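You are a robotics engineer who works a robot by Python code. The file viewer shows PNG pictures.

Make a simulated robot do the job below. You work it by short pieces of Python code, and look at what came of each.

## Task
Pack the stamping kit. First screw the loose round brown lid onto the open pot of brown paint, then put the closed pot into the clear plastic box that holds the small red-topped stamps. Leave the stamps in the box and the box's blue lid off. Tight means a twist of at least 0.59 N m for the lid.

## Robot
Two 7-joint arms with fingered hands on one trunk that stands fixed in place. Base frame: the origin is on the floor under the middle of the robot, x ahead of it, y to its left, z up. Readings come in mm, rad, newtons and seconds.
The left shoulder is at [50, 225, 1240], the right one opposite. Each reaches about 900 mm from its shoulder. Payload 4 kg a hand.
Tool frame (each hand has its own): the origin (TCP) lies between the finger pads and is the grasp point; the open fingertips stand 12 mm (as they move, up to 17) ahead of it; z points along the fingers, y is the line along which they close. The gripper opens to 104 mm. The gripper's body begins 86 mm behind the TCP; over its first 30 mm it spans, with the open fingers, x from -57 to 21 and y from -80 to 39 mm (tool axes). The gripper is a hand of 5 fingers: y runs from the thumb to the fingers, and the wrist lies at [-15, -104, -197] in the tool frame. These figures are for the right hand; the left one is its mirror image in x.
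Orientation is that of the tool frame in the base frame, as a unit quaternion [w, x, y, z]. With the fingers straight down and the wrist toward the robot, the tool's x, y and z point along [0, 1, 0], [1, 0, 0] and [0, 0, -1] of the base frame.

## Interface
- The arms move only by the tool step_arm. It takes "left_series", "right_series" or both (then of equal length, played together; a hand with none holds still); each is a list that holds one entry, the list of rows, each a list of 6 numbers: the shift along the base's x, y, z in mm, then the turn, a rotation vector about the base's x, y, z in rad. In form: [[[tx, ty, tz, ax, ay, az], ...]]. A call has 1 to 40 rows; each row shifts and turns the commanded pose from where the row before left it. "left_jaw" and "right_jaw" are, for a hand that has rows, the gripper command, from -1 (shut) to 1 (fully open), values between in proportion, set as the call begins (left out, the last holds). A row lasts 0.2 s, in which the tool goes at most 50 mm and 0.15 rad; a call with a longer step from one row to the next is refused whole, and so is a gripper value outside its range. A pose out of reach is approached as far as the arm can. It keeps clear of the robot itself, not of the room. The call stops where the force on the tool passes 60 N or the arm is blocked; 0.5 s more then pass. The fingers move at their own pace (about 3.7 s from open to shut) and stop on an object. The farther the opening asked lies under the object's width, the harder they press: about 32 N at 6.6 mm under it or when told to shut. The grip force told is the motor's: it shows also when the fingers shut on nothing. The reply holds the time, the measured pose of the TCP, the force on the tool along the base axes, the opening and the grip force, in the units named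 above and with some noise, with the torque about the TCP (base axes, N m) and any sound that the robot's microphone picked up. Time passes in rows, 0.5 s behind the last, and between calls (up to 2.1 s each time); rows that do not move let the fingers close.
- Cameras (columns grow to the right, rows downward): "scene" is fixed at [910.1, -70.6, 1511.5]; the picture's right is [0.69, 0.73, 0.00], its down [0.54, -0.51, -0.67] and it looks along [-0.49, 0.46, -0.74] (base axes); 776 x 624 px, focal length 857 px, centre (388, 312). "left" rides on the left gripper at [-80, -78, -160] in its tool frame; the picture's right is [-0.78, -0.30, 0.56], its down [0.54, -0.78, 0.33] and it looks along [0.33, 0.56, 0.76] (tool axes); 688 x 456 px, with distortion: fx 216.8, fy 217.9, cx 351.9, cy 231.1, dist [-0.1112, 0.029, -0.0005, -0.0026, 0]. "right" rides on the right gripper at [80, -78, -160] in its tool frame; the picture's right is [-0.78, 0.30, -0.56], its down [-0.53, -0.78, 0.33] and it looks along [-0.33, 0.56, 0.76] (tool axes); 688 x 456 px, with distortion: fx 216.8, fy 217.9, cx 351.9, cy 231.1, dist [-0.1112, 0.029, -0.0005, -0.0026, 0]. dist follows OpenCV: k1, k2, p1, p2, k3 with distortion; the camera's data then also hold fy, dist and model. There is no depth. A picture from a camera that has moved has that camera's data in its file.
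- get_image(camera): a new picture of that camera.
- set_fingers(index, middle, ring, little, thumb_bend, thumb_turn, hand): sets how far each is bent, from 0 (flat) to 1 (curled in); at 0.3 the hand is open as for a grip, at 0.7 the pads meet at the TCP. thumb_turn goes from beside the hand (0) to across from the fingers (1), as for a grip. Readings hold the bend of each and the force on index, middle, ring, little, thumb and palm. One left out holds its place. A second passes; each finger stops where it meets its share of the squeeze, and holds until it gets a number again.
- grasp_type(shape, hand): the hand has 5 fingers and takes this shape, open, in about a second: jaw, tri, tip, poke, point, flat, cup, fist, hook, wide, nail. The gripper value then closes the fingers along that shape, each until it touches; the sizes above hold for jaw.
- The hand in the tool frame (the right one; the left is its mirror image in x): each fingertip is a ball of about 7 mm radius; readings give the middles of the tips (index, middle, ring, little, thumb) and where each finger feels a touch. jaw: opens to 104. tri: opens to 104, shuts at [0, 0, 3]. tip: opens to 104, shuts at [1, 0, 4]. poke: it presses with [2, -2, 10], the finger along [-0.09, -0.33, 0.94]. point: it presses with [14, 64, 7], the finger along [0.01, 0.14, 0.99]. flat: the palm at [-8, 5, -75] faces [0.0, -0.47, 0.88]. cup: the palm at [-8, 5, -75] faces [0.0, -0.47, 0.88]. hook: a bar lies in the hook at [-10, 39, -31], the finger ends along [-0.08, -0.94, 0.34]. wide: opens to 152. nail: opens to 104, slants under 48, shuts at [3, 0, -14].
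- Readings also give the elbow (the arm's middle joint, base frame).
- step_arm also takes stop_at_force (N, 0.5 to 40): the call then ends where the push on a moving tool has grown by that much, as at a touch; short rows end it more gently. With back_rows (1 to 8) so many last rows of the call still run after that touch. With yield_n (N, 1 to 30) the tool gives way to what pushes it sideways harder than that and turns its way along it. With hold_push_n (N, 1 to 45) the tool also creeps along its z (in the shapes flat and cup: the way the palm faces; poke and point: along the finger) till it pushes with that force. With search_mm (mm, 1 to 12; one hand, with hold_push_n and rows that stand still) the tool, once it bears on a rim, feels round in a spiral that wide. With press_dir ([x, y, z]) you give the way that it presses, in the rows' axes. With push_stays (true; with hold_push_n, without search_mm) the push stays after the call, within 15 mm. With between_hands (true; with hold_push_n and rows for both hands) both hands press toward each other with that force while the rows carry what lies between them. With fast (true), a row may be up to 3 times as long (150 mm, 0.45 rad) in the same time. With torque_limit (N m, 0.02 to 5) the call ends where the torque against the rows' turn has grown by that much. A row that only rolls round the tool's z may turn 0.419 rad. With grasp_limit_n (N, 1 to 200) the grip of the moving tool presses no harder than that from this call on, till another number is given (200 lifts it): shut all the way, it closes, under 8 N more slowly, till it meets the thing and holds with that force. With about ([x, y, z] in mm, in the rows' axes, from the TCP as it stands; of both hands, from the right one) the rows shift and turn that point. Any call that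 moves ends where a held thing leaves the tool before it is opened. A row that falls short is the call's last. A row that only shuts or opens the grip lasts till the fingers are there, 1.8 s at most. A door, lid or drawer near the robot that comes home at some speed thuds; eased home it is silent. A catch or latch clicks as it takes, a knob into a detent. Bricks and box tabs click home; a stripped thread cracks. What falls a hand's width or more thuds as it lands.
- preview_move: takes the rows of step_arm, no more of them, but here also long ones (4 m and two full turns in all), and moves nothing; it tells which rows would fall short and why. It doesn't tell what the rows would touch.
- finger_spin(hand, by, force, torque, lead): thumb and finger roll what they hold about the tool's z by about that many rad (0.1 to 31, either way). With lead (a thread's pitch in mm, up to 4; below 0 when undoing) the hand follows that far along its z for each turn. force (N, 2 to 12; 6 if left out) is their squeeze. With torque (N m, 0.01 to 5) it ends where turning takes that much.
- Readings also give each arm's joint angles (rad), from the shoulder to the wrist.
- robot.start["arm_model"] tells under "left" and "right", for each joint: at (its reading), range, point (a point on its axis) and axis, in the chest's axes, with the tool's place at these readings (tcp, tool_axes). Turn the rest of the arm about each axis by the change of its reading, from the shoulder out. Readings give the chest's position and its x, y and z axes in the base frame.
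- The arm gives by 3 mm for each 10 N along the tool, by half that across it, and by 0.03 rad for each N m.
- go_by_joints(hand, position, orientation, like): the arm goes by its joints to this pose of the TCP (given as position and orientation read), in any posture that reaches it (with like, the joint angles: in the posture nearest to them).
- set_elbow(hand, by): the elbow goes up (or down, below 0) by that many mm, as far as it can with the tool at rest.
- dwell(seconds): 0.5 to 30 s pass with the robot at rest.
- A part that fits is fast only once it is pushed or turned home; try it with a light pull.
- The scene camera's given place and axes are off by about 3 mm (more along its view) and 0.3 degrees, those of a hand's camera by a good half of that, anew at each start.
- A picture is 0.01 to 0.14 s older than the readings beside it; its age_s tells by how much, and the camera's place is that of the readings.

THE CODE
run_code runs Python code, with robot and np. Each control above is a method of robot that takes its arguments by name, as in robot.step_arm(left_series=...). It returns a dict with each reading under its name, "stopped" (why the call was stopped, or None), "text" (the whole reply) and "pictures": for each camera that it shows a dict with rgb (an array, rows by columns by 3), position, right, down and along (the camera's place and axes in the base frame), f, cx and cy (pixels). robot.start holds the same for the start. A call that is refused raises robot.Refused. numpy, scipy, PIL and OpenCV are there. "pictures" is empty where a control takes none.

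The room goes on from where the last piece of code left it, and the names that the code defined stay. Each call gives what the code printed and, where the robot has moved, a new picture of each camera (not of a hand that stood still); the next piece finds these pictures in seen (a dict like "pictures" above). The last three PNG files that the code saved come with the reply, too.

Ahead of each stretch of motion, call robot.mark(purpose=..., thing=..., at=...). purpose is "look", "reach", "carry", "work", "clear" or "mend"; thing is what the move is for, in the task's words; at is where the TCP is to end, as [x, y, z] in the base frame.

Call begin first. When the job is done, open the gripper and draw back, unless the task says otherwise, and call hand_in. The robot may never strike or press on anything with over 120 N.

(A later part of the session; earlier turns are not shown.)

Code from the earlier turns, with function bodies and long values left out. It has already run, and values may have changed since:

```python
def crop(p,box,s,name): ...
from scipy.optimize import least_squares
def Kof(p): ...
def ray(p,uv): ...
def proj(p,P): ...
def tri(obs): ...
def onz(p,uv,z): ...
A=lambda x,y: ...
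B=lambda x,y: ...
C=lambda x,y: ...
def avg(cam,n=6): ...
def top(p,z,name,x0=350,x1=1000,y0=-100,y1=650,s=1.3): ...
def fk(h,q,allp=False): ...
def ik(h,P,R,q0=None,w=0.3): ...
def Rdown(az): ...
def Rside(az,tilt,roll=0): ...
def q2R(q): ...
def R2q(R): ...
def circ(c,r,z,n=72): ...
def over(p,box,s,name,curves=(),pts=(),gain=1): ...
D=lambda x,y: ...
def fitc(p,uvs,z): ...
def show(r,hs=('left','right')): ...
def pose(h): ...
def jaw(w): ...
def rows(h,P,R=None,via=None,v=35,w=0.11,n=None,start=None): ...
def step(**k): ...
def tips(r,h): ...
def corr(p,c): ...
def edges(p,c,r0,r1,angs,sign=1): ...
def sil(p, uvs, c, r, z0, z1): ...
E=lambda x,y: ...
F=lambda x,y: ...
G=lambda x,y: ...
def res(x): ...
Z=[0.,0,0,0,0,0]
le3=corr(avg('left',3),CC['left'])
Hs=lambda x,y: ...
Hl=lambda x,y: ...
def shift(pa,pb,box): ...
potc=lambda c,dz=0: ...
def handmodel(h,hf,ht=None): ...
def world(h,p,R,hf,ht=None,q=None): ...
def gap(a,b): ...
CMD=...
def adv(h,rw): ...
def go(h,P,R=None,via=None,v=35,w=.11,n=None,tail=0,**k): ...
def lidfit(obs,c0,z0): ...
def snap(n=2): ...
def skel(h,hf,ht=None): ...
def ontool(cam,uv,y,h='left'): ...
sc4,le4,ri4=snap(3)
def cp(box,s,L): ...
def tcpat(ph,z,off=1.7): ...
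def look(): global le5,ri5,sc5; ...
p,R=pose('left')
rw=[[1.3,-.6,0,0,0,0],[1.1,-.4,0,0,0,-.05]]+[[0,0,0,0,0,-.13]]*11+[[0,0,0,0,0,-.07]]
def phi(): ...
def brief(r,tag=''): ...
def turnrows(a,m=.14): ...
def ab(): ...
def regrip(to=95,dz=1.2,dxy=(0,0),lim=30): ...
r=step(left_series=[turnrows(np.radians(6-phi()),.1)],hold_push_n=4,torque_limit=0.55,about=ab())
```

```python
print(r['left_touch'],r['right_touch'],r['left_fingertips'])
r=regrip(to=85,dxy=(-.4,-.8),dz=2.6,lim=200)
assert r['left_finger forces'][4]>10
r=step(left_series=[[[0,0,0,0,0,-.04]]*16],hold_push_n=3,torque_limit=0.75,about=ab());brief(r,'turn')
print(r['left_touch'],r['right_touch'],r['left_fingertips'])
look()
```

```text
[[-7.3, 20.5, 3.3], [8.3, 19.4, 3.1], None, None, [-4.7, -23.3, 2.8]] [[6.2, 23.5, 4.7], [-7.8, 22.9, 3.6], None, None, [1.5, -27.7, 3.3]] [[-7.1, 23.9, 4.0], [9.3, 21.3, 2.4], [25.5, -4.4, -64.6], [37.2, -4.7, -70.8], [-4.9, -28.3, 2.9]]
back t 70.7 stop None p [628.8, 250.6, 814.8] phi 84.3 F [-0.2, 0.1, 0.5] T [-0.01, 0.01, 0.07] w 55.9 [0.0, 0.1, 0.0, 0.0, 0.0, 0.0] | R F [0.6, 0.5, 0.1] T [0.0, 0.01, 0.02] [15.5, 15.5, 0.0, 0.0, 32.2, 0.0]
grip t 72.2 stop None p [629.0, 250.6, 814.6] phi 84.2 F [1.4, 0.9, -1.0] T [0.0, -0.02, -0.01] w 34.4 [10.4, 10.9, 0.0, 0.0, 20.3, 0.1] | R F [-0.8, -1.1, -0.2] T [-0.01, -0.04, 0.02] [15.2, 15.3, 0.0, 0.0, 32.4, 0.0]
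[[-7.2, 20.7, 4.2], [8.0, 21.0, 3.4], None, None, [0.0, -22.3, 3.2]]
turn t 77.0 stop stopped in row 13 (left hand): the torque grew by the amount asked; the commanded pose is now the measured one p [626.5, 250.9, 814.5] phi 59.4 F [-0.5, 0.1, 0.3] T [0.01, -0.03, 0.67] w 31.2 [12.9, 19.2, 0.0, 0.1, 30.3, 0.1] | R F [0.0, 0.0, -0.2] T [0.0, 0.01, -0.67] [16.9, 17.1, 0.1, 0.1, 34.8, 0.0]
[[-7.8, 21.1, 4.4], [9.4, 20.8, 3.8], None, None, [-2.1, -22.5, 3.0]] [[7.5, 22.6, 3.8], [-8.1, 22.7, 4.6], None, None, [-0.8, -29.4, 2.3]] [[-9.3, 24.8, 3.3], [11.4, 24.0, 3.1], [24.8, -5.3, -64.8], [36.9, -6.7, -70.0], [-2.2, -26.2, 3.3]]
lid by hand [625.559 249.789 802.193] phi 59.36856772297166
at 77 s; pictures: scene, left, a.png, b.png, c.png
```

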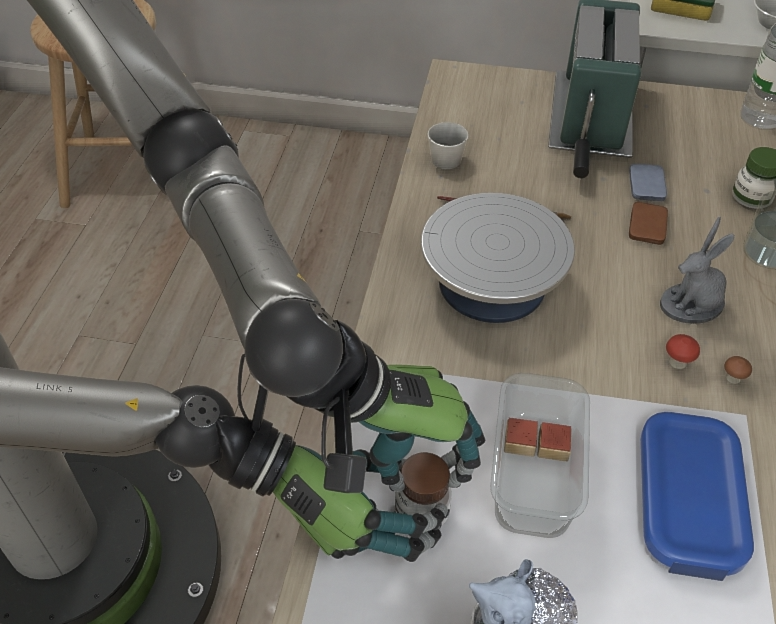

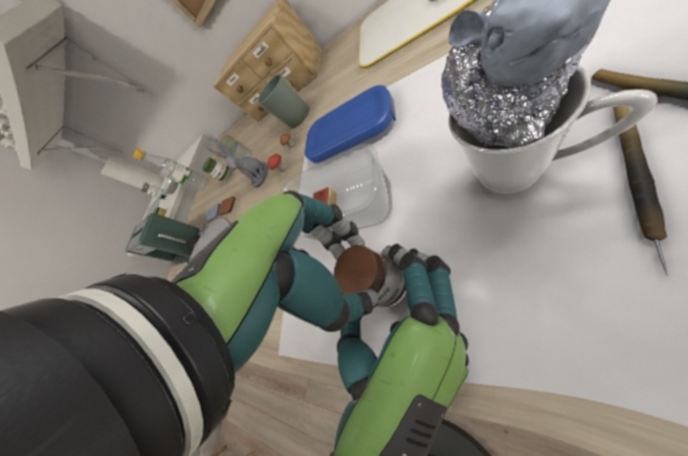

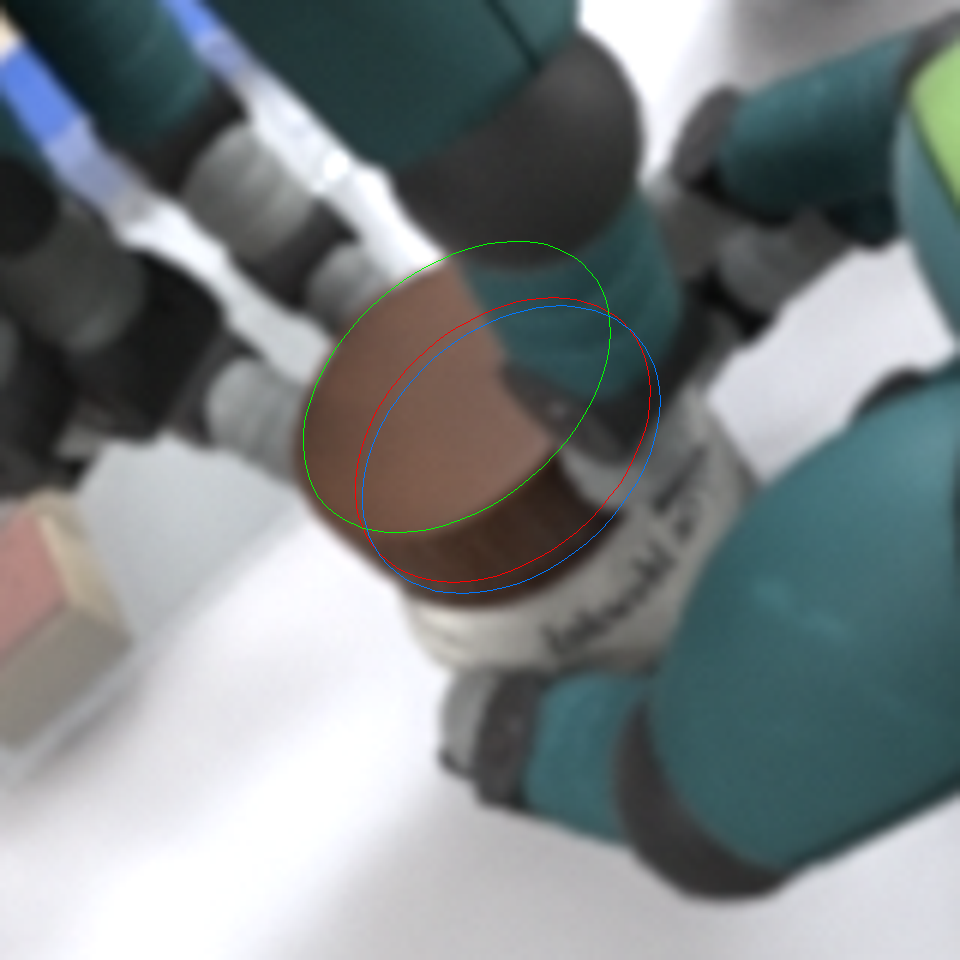

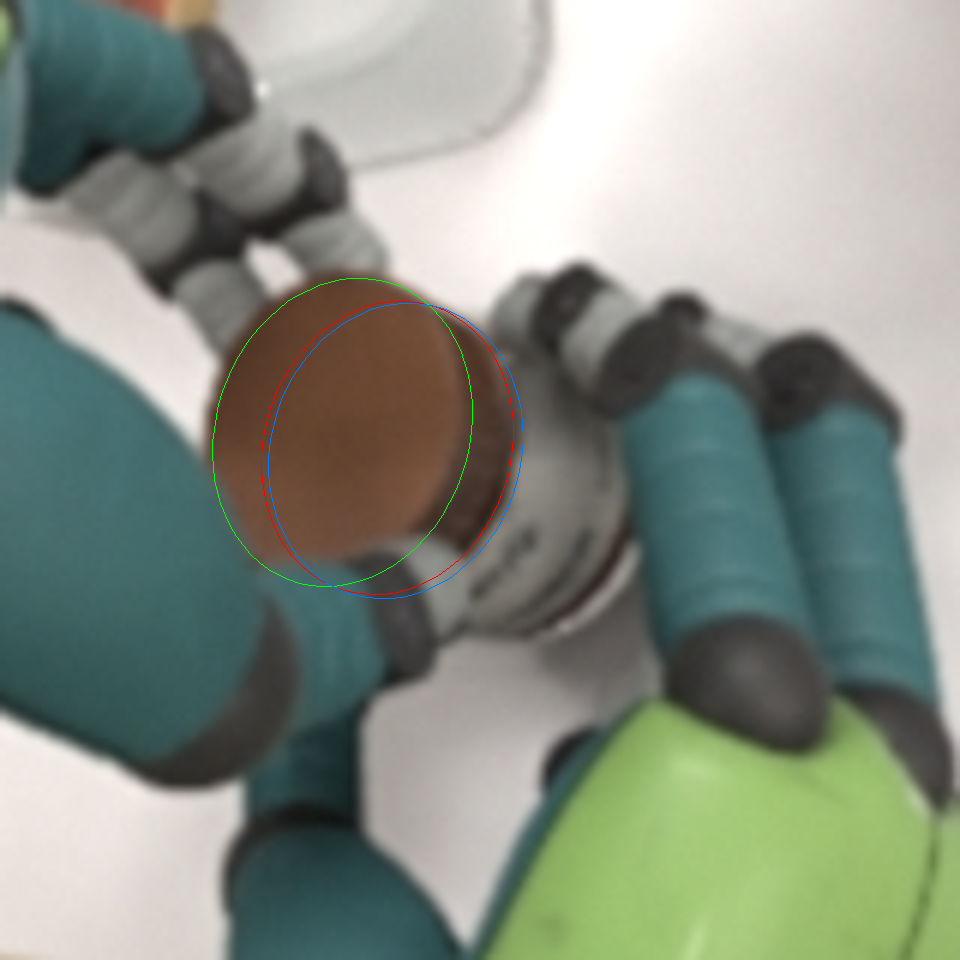

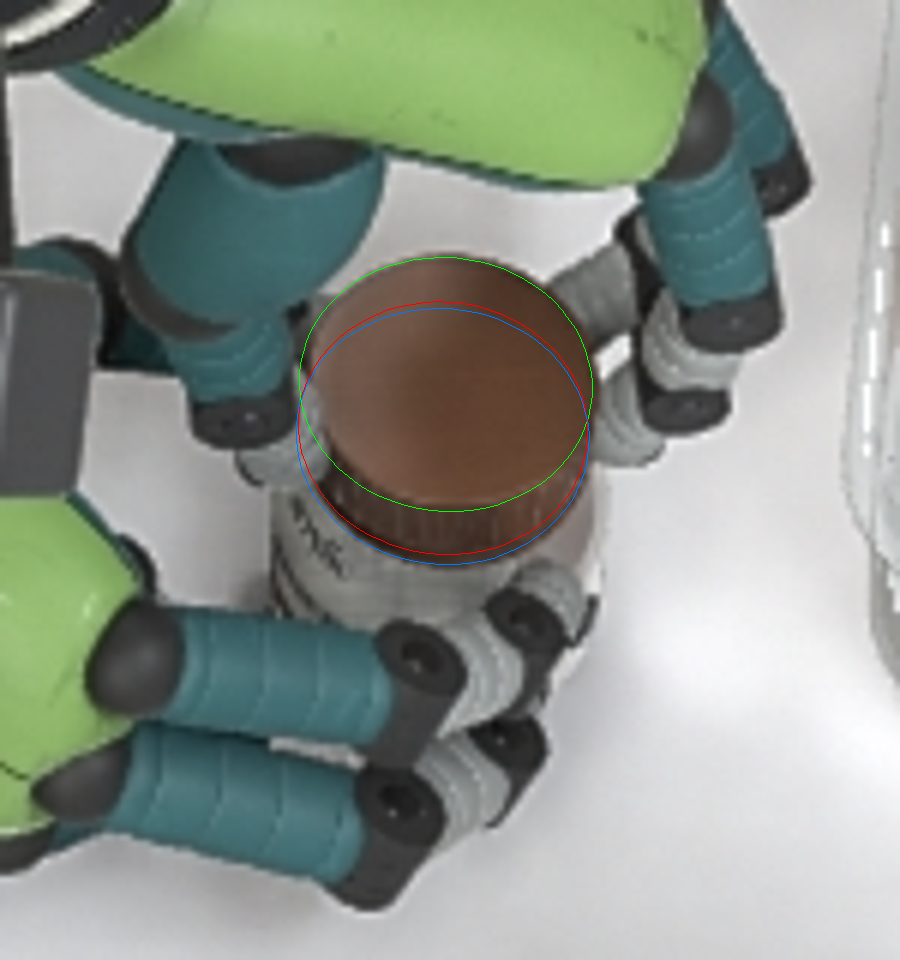

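```python
r=step(left_series=[[[0,0,0,0,0,-.022]]*7],torque_limit=0.18);brief(r,'snug')
sc5,le5,ri5=snap(4)
over(sc5,(475,365,605,545),6,'a.png',gain=1.2)
over(le3,(270,45,450,215),6,'b.png',gain=1.1)
over(ri4,(180,200,320,330),7,'c.png',gain=1.1)
```

```text
snug t 79.7 stop stopped in row 6 (left hand): the torque grew by the amount asked; the commanded pose is now the measured one p [626.9, 250.8, 814.5] phi 54.0 F [-1.2, 0.0, -0.1] T [0.02, 0.03, 0.69] w 31.1 [13.6, 19.0, 0.0, 0.1, 30.2, 0.0] | R F [0.2, 0.3, 0.0] T [0.02, -0.02, -0.71] [17.0, 17.1, 0.0, 0.0, 35.0, 0.0]
at 80 s; pictures: scene, left, a.png, b.png, c.png
```

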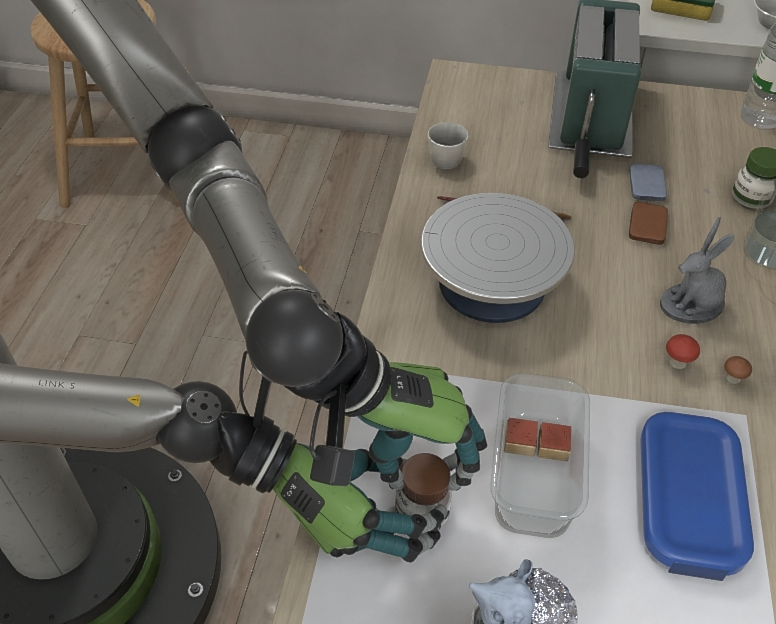

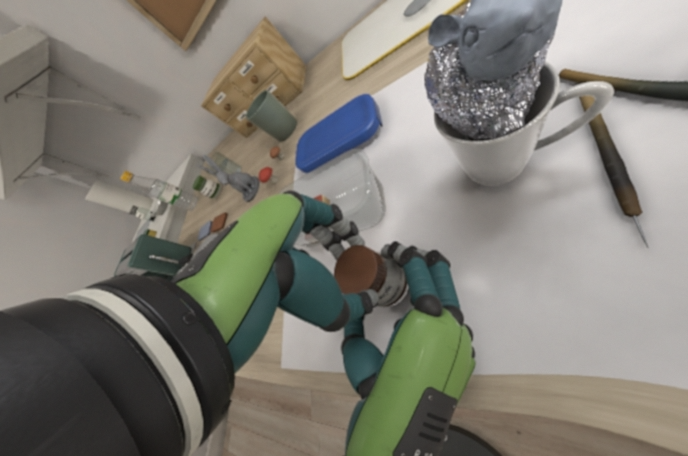

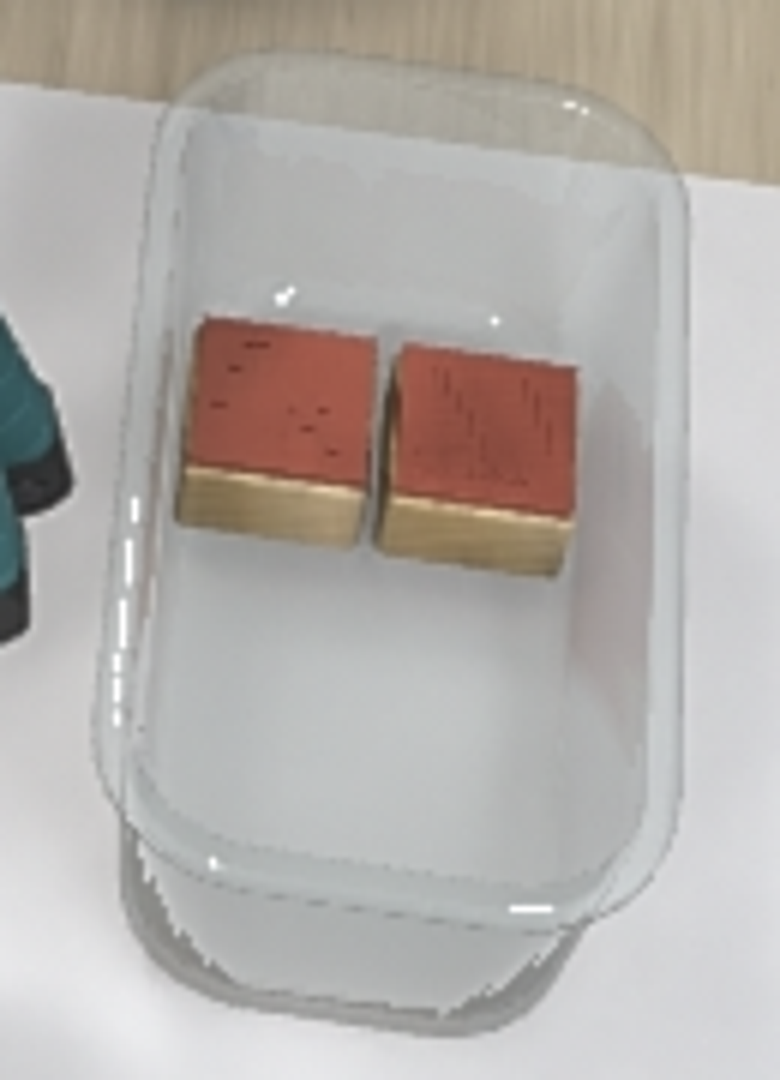

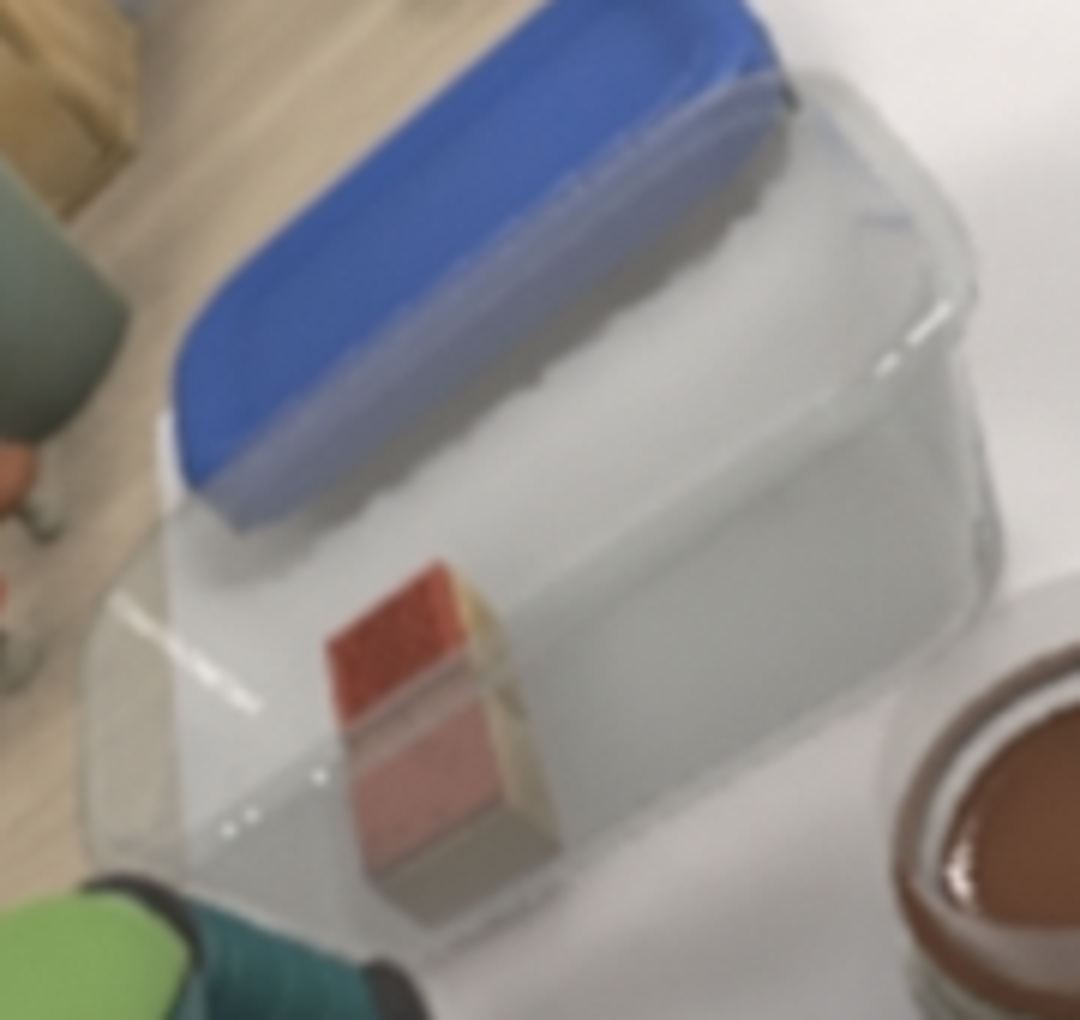

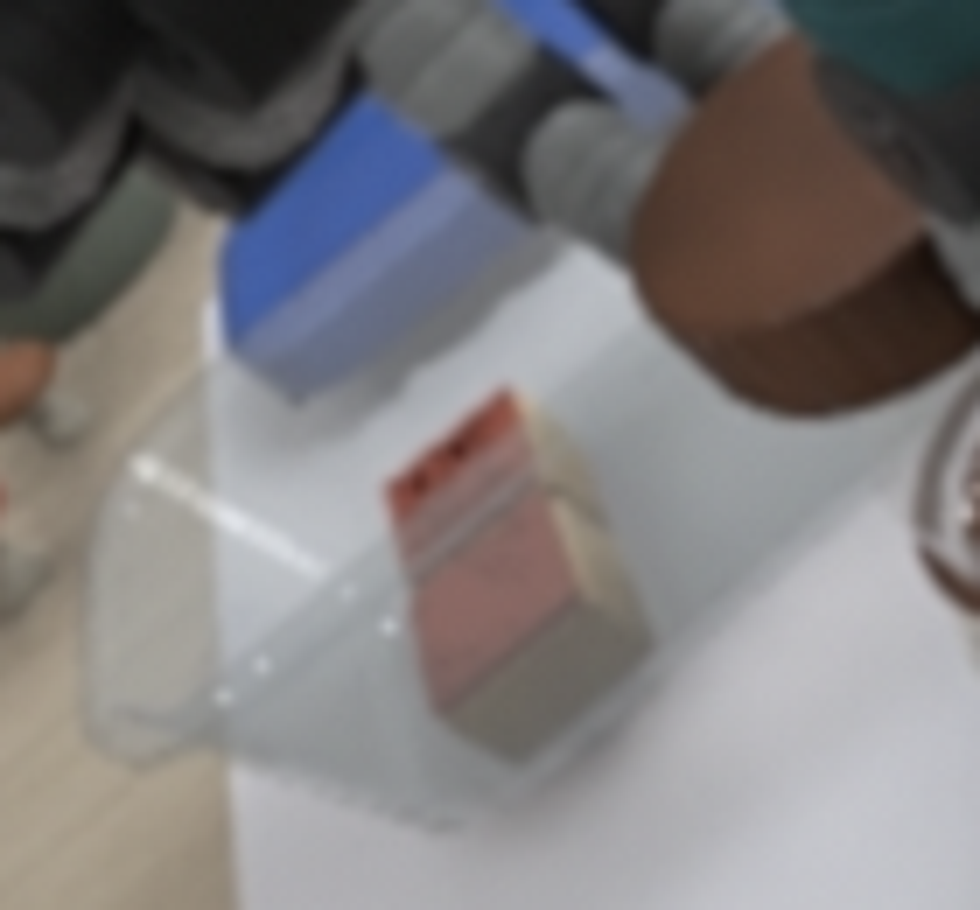

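```python
b1,b2,b3=(475,365,605,545),(270,45,450,215),(180,200,320,330)
es=cp(b1,6,[(290,50),(430,65),(570,85),(660,140),(690,230),(688,500),(683,780),(640,890),(540,933),(380,915),(230,890),(125,825),(92,720),(120,420),(155,150),(200,80)])
el=cp(b2,6,[(200,490),(400,305),(580,180),(720,90),(800,68),(880,125),(965,240),(975,290),(85,660),(85,800),(120,565)])
er=cp(b3,7,[(235,350),(440,175),(130,455),(88,570),(85,700)])
def rr_sd(P,x):
    c,s_=np.cos(x[2]),np.sin(x[2]);d=P[:,:2]-x[:2];u=np.abs(np.c_[d@[c,s_],d@[-s_,c]])-[x[3]-x[5],x[4]-x[5]]
    return np.linalg.norm(np.maximum(u,0),axis=1)+np.minimum(u.max(1),0)-x[5]
def f(x): return np.concatenate([w*rr_sd(np.array([onz(c,u,x[6]) for u in e]),x) for c,e,w in ((sc5,es,1),(le3,el,.5),(ri4,er,.3))])
s=least_squares(f,[685,370,-.95,80,45,22,815]);BX=s.x;print(BX,np.degrees(BX[2]),np.abs(s.fun).max())
U=np.array([np.cos(BX[2]),np.sin(BX[2])]);V=np.array([-U[1],U[0]])
inb=lambda P:np.array([(P[:2]-BX[:2])@U,(P[:2]-BX[:2])@V])
for n,uv,z in [('stamp foot',(180,525),754),('stamp foot',(555,578),754),('stamp top',(186,465),776),('stamp top',(574,517),776),('floor end',(340,1005),754),('floor end o',(340,1025),752),('floor l',(120,880),752),('floor corner',(180,945),754),('floor corner',(520,975),754)]:
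    print(n,inb(onz(sc5,cp(b1,6,[uv])[0],z)))
print(tri([(sc5,cp(b1,6,[(180,525)])[0]),(le3,cp(b2,6,[(560,845)])[0]),(ri4,cp(b3,7,[(655,645)])[0])]))
def rrect(a,b,rad,z):
    P=[]
    for k,(su,sv) in enumerate([(1,1),(-1,1),(-1,-1),(1,-1)]):
        for t in np.linspace(0,np.pi/2,8)+k*np.pi/2: P.append(np.r_[BX[:2]+U*(su*(a-rad)+rad*np.cos(t))+V*(sv*(b-rad)+rad*np.sin(t)),z])
    return np.array(P+P[:1])
T=BX[:2]+U*22
cv=[rrect(BX[3],BX[4],BX[5],BX[6]),rrect(BX[3]-14,BX[4]-12,16,754),circ(T,27.5,754)]
over(sc5,b1,6,'a.png',cv,gain=1.2);over(le3,b2,6,'b.png',cv)
```

```text
[678.634 360.642  -0.937  82.205  45.604  27.748 810.265] -53.71240932254717 2.87293168764956
stamp foot [-18.482 -32.155]
stamp foot [-19.142  32.191]
stamp top [-16.005 -33.187]
stamp top [-17.142  32.016]
floor end [68.007  1.016]
floor end o [70.451  1.424]
floor l [ 50.664 -35.932]
floor corner [ 61.864 -25.307]
floor corner [57.526 29.387]
(array([641.5  , 357.427, 754.668]), [1.2, 1.0, 1.0])
at 80 s; pictures: a.png, b.png
```

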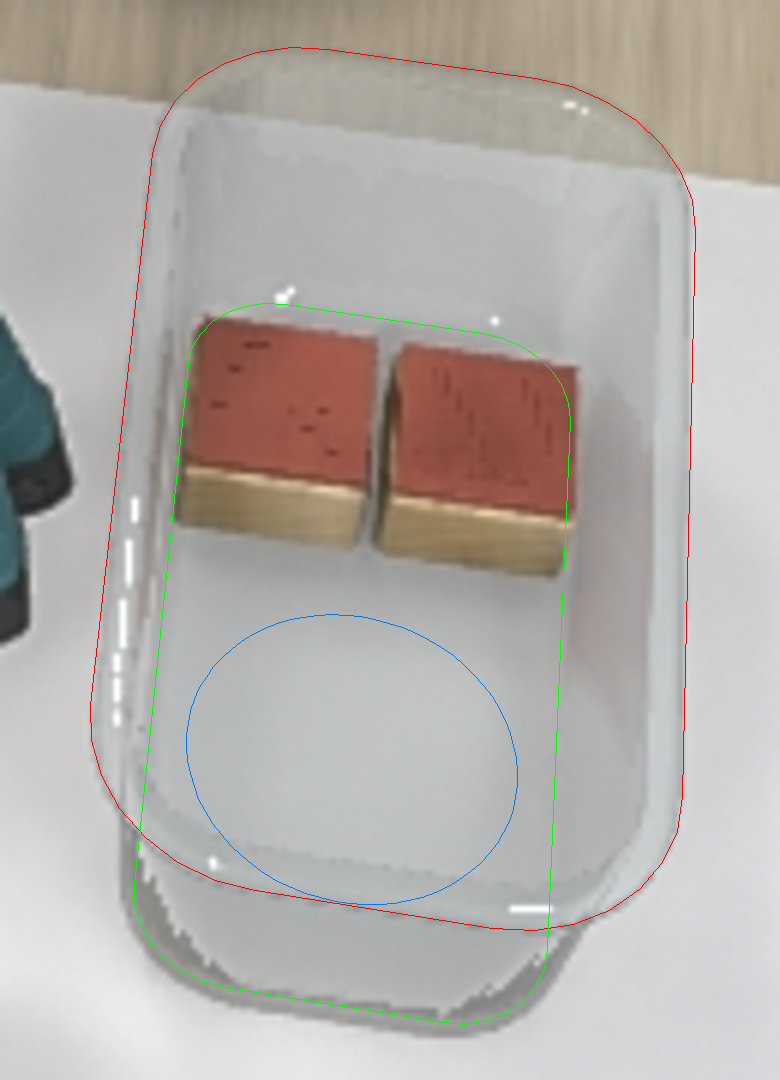

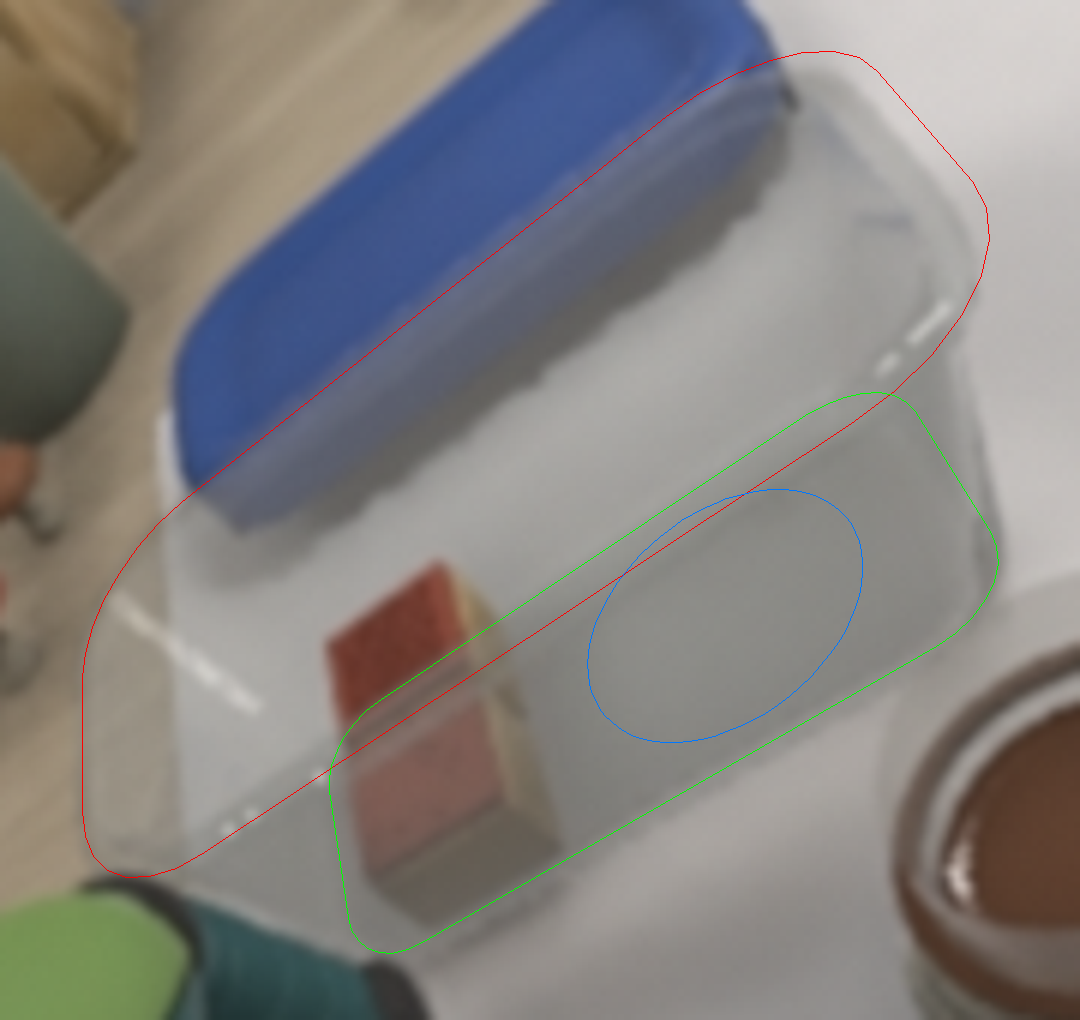

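```python
CMD['right']=pose('right');p,R=CMD['right'];fw=np.array([np.cos(np.radians(73)),np.sin(np.radians(73)),0])
park=p-fw*150+[0,0,45]
rw=rows('right',park,R,via=[p-fw*100+[0,0,6]],start=CMD['right'],v=25)
Wl=world('left',*pose('left'),24,29,q=r['left_joint angles']);pp=p.copy();g=[]
for x in rw:
    pp=pp+x[:3];g.append(gap(Wl,world('right',pp,R,46)))
print(g);pv=robot.preview_move(right_series=[rw]);print(pv['text'])
assert min(x[0] for x in g)>3 and pv['text'].startswith('every')
robot.mark(purpose='clear',thing='pot of brown paint',at=[float(v) for v in park])
r=step(right_series=[[Z]*6+rw],right_jaw=jaw(80));brief(r);show(r,('right',))
if not r['stopped']: adv('right',rw)
sc5,le5,ri5=snap(2)
over(sc5,(360,420,490,550),7,'a.png',gain=1.3);over(ri5,(200,190,360,350),6,'b.png',gain=1.3)
```

```text
[(4.0, 'fore', 'cam'), (11.0, 'fore', 'cam'), (24.0, 'fore', 'cam'), (40.0, 'fore', 'cam'), (57.0, 'thb', 'thb'), (72.0, 'thb', 'thb'), (84.0, 'thb', 'thb'), (93.0, 'thb', 'thb'), (97.0, 'thb', 'thb')]
every row is in reach
right fingertips at the last pose, as now bent (base frame): [[612.0, 100.0, 835.0], [610.0, 91.0, 819.0], [558.0, 39.0, 838.0], [554.0, 29.0, 831.0], [555.0, 116.0, 827.0]]
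 t 84.4 stop None p [627.0, 250.8, 814.3] phi 52.8 F [-0.4, -0.8, 0.4] T [0.02, -0.02, 0.03] w 32.9 [12.5, 11.1, 0.0, 0.0, 21.5, 0.1] | R F [-0.7, 0.5, 0.1] T [0.01, -0.01, 0.05] [0.0, 0.0, 0.1, 0.0, 0.0, 0.1]
t 84.4 stopped None
right_position: [585.3, 101.7, 829.7]
right_orientation: [-0.292, 0.704, 0.496, 0.415]
right_contact_force: [-0.7, 0.5, 0.1]
right_wrist_torque: [0.01, -0.01, 0.05]
right_width: 79.0
right_gripper_force: 0.2
right_shape: tri
right_bend: [0.39, 0.39, 0.95, 0.96, 0.4, 0.99]
right_finger forces: [0.0, 0.0, 0.1, 0.0, 0.0, 0.1]
right_fingertips: [[8.8, 46.6, 4.2], [-9.2, 47.3, 3.6], [-25.0, -7.0, -56.9], [-36.6, -7.3, -61.5], [0.3, -48.7, 2.9]]
right_joint angles: [0.71, 0.319, -1.361, 1.454, -0.36, -0.618, 2.562]
right_elbow: [271.4, -316.3, 985.7]
right joints allow a turn about the tool's z of: [2.793, -0.349]
at 84 s; pictures: scene, right, a.png, b.png
```

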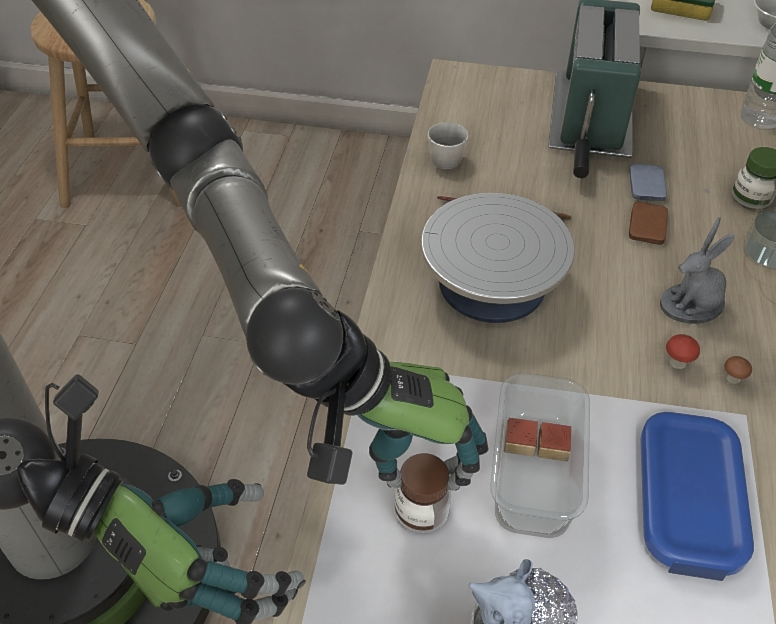

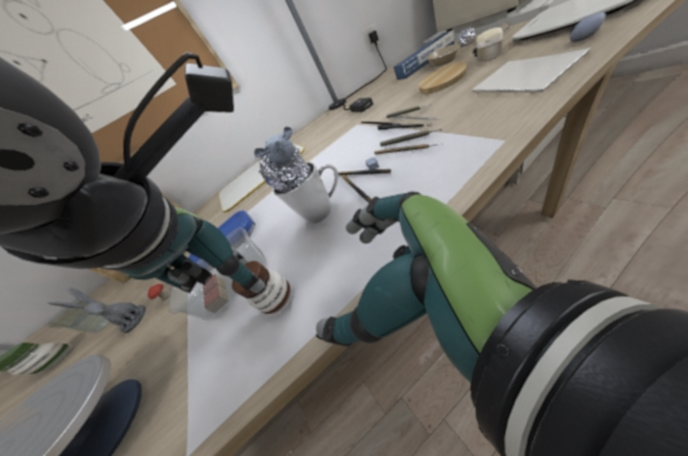

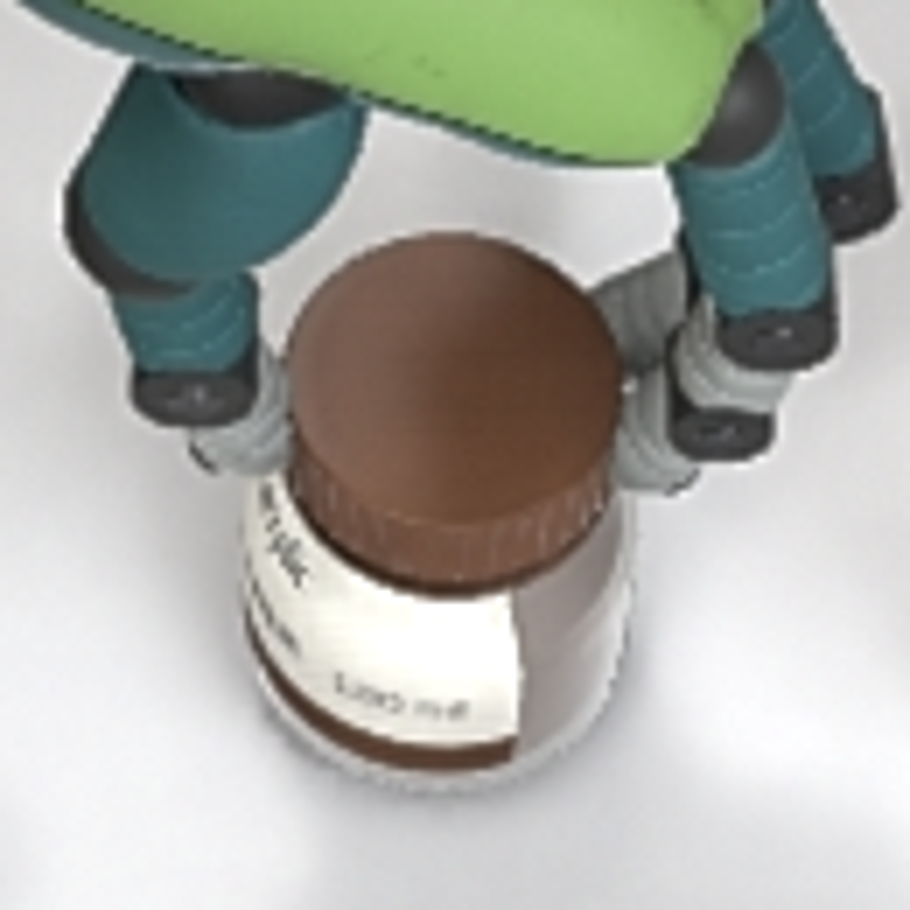

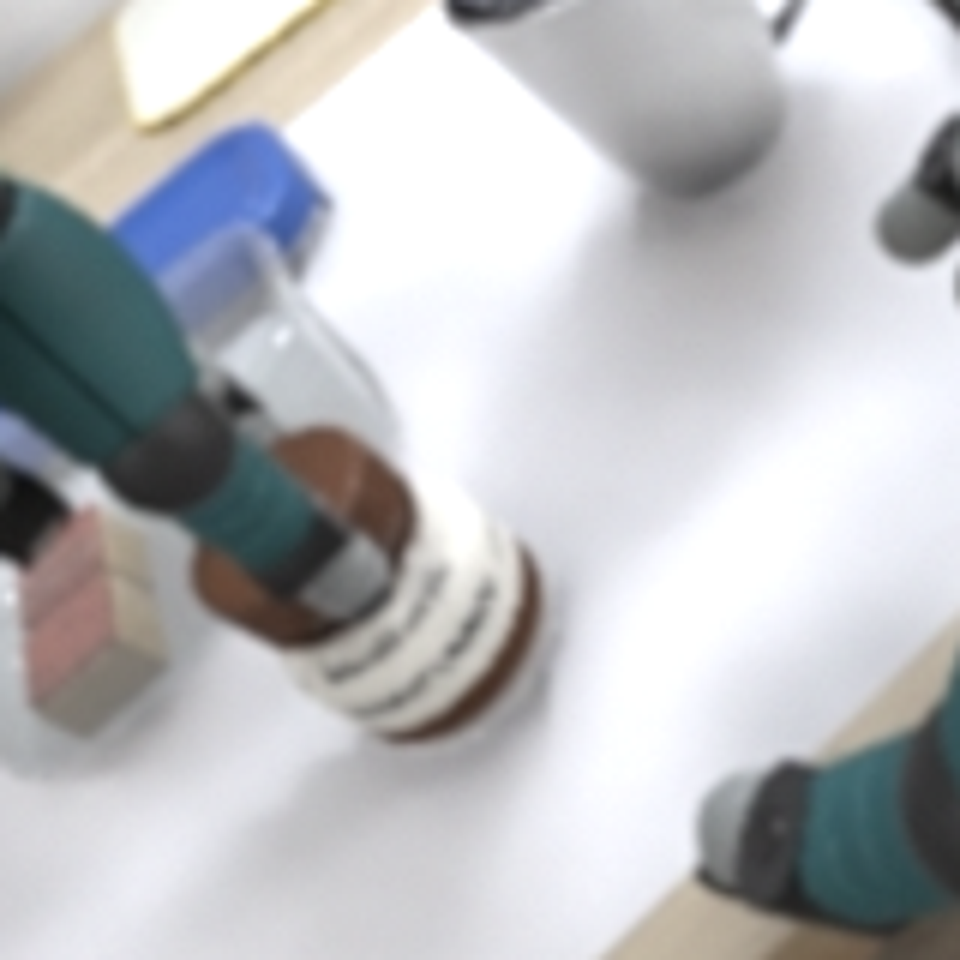

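```python
CMD['left']=pose('left')
TT=np.r_[T,884]+Rdown(-35)[:,1]*0.5
kw=dict(via=[[627,251,895],[640,270,908]],v=22,w=.12)
rw=rows('left',TT,Rdown(-35),start=CMD['left'],**kw)
pv=robot.preview_move(left_series=[rw+[[0,0,-35,0,0,0]]*2]);print(len(rw),pv['text']);assert pv['text'].startswith('every')
robot.mark(purpose='carry',thing='closed pot of brown paint',at=[float(TT[0]),float(TT[1]),817.])
r=go('left',TT,Rdown(-35),**kw);brief(r);print(r.get('left_touch'),TT)
def lookbox():
    global sc5,le5,ri5
    sc5,le5,ri5=snap(3);p,R=pose('left');c=p+R@[0,-.5,0]
    cv=[rrect(BX[3],BX[4],BX[5],BX[6]),circ(T,27.5,p[2]-60),circ(T,22.85,p[2]+1),circ(T,27.5,754)]
    over(sc5,(470,350,630,550),5,'a.png',cv,gain=1.2);over(le5,(290,190,490,400),5,'b.png',cv,gain=1.2);over(ri5,(150,190,300,330),6,'c.png',cv,gain=1.1)
lookbox()
```

```text
18 every row is in reach
left fingertips at the last pose, as now bent (base frame): [[708.0, 320.0, 810.0], [717.0, 334.0, 811.0], [704.0, 364.0, 880.0], [709.0, 375.0, 884.0], [669.0, 357.0, 811.0]]
 t 88.4 stop None p [692.8, 342.1, 884.0] phi -35.0 F [-0.8, 0.0, -1.3] T [-0.01, -0.02, -0.01] w 31.2 [17.3, 14.1, 0.0, 0.0, 30.3, 0.0] | R F [0.4, 0.3, 0.4] T [-0.02, -0.01, 0.01] [0.0, 0.0, 0.0, 0.0, 0.1, 0.1]
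[[-9.1, 20.7, 3.9], [8.5, 19.5, 2.7], None, None, [-1.4, -23.1, 3.5]] [692.064 342.622 884.   ]
at 88 s; pictures: scene, left, a.png, b.png, c.png
```

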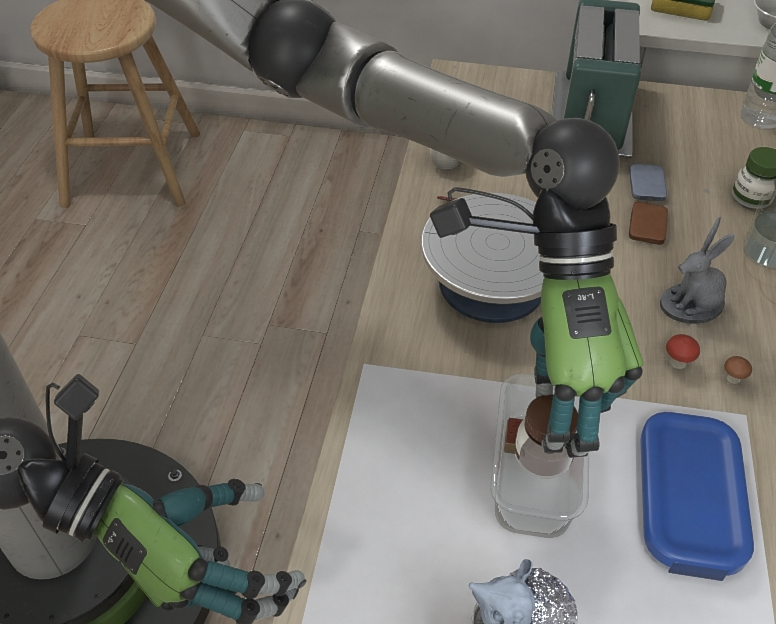

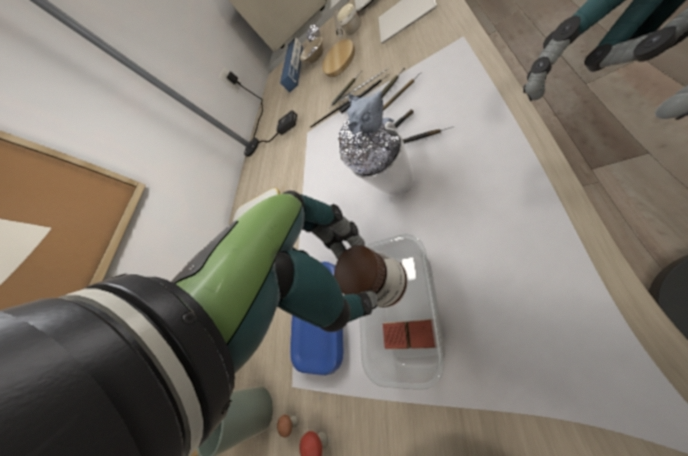

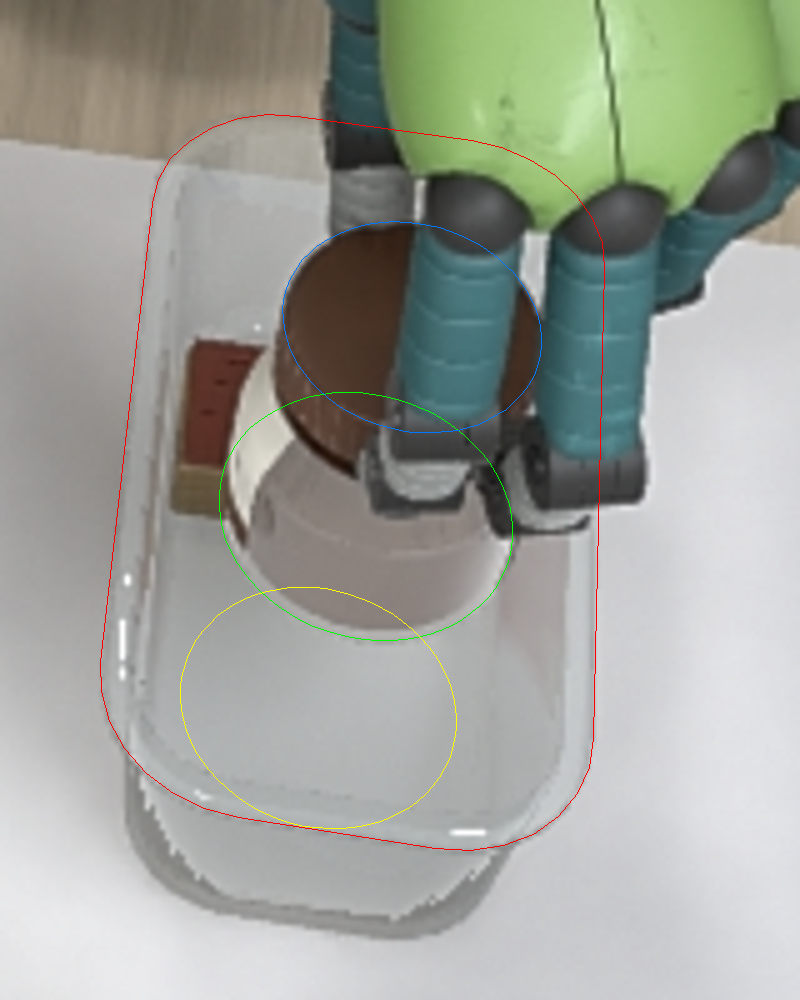

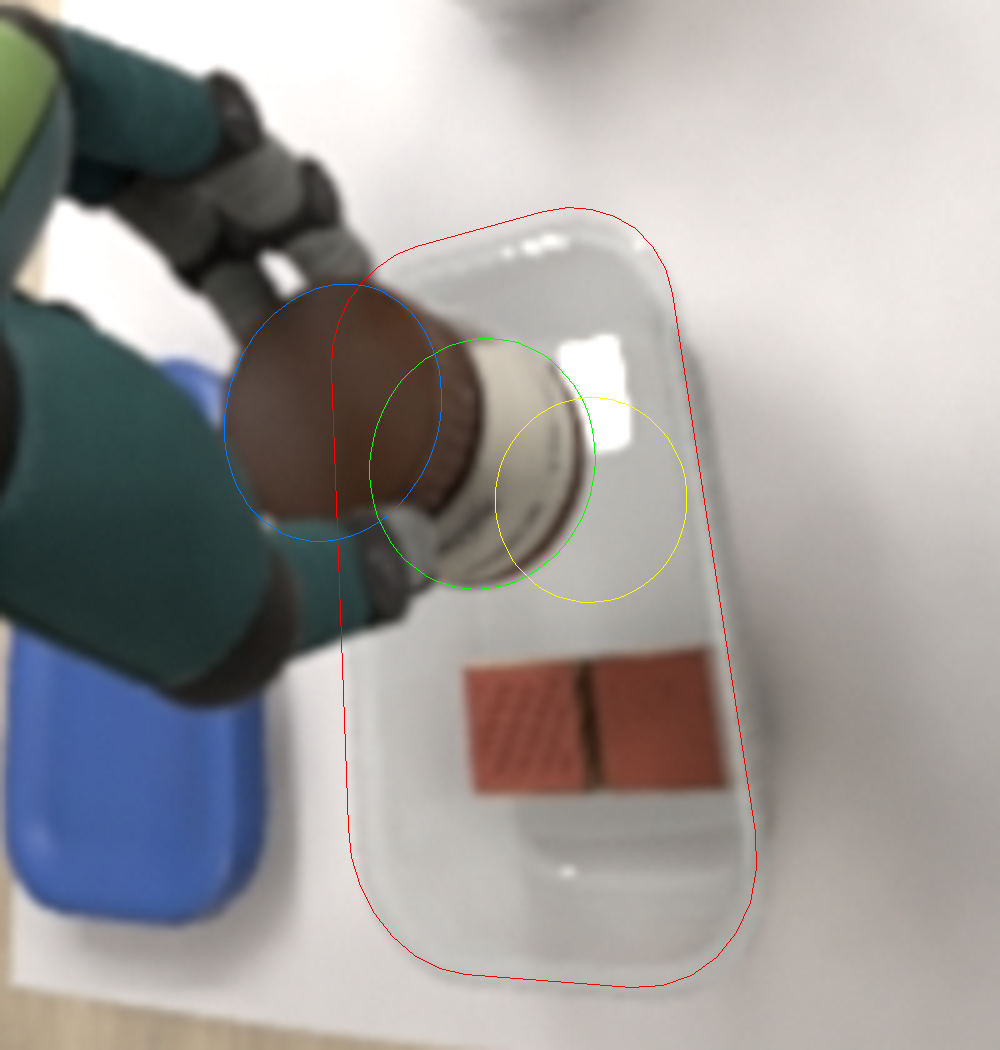

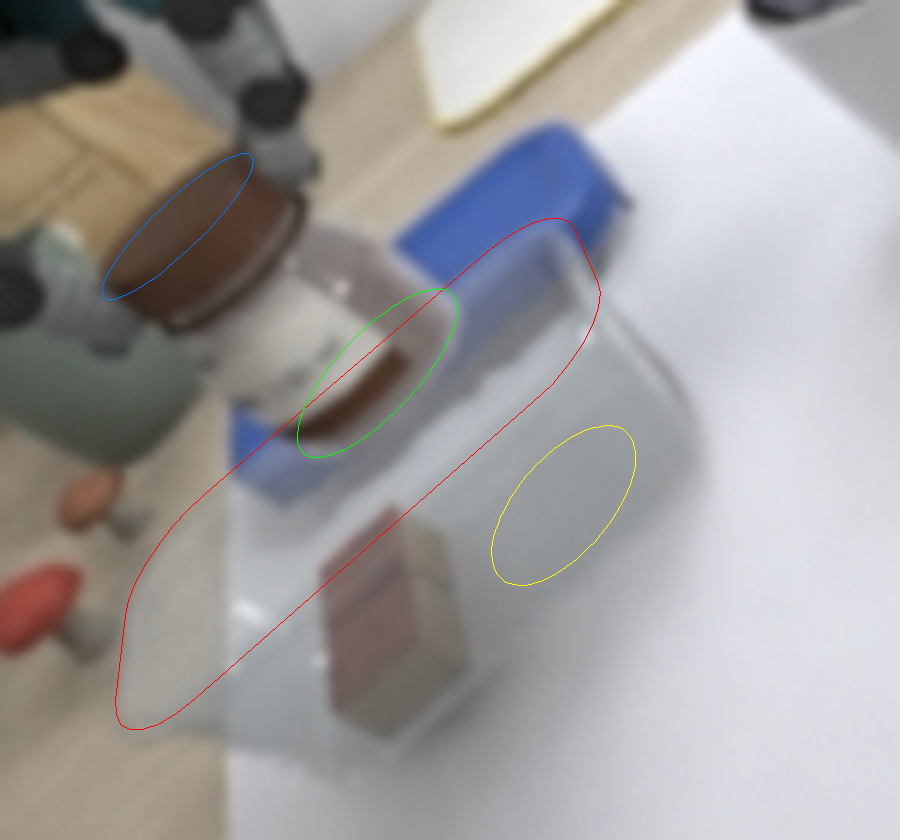

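```python
rw=[[0,0,-3,0,0,0]]+[[0,0,-5,0,0,0]]*11+[[0,0,-3,0,0,0],[0,0,-2,0,0,0]]+[[0,0,-1,0,0,0]]*9
r=step(left_series=[rw],stop_at_force=3);brief(r);print(r.get('left_touch'))
lookbox()
```

```text
t 93.0 stop stopped in row 20 (left hand): the force on the tool changed by as much as was asked; the commanded pose now lies on the row's line, as far along as the tool got p [693.1, 340.6, 819.0] phi -35.0 F [-0.1, 1.1, 0.0] T [0.0, -0.02, 0.0] w 31.2 [17.4, 16.1, 0.0, 0.0, 30.2, 0.0] | R F [-0.4, 0.2, -0.9] T [-0.01, 0.0, -0.02] [0.0, 0.0, 0.0, 0.1, 0.0, 0.0]
[[-7.7, 21.1, 3.0], [6.9, 20.6, 3.3], None, None, [0.5, -23.2, 2.7]]
at 93 s; pictures: scene, left, a.png, b.png, c.png
```

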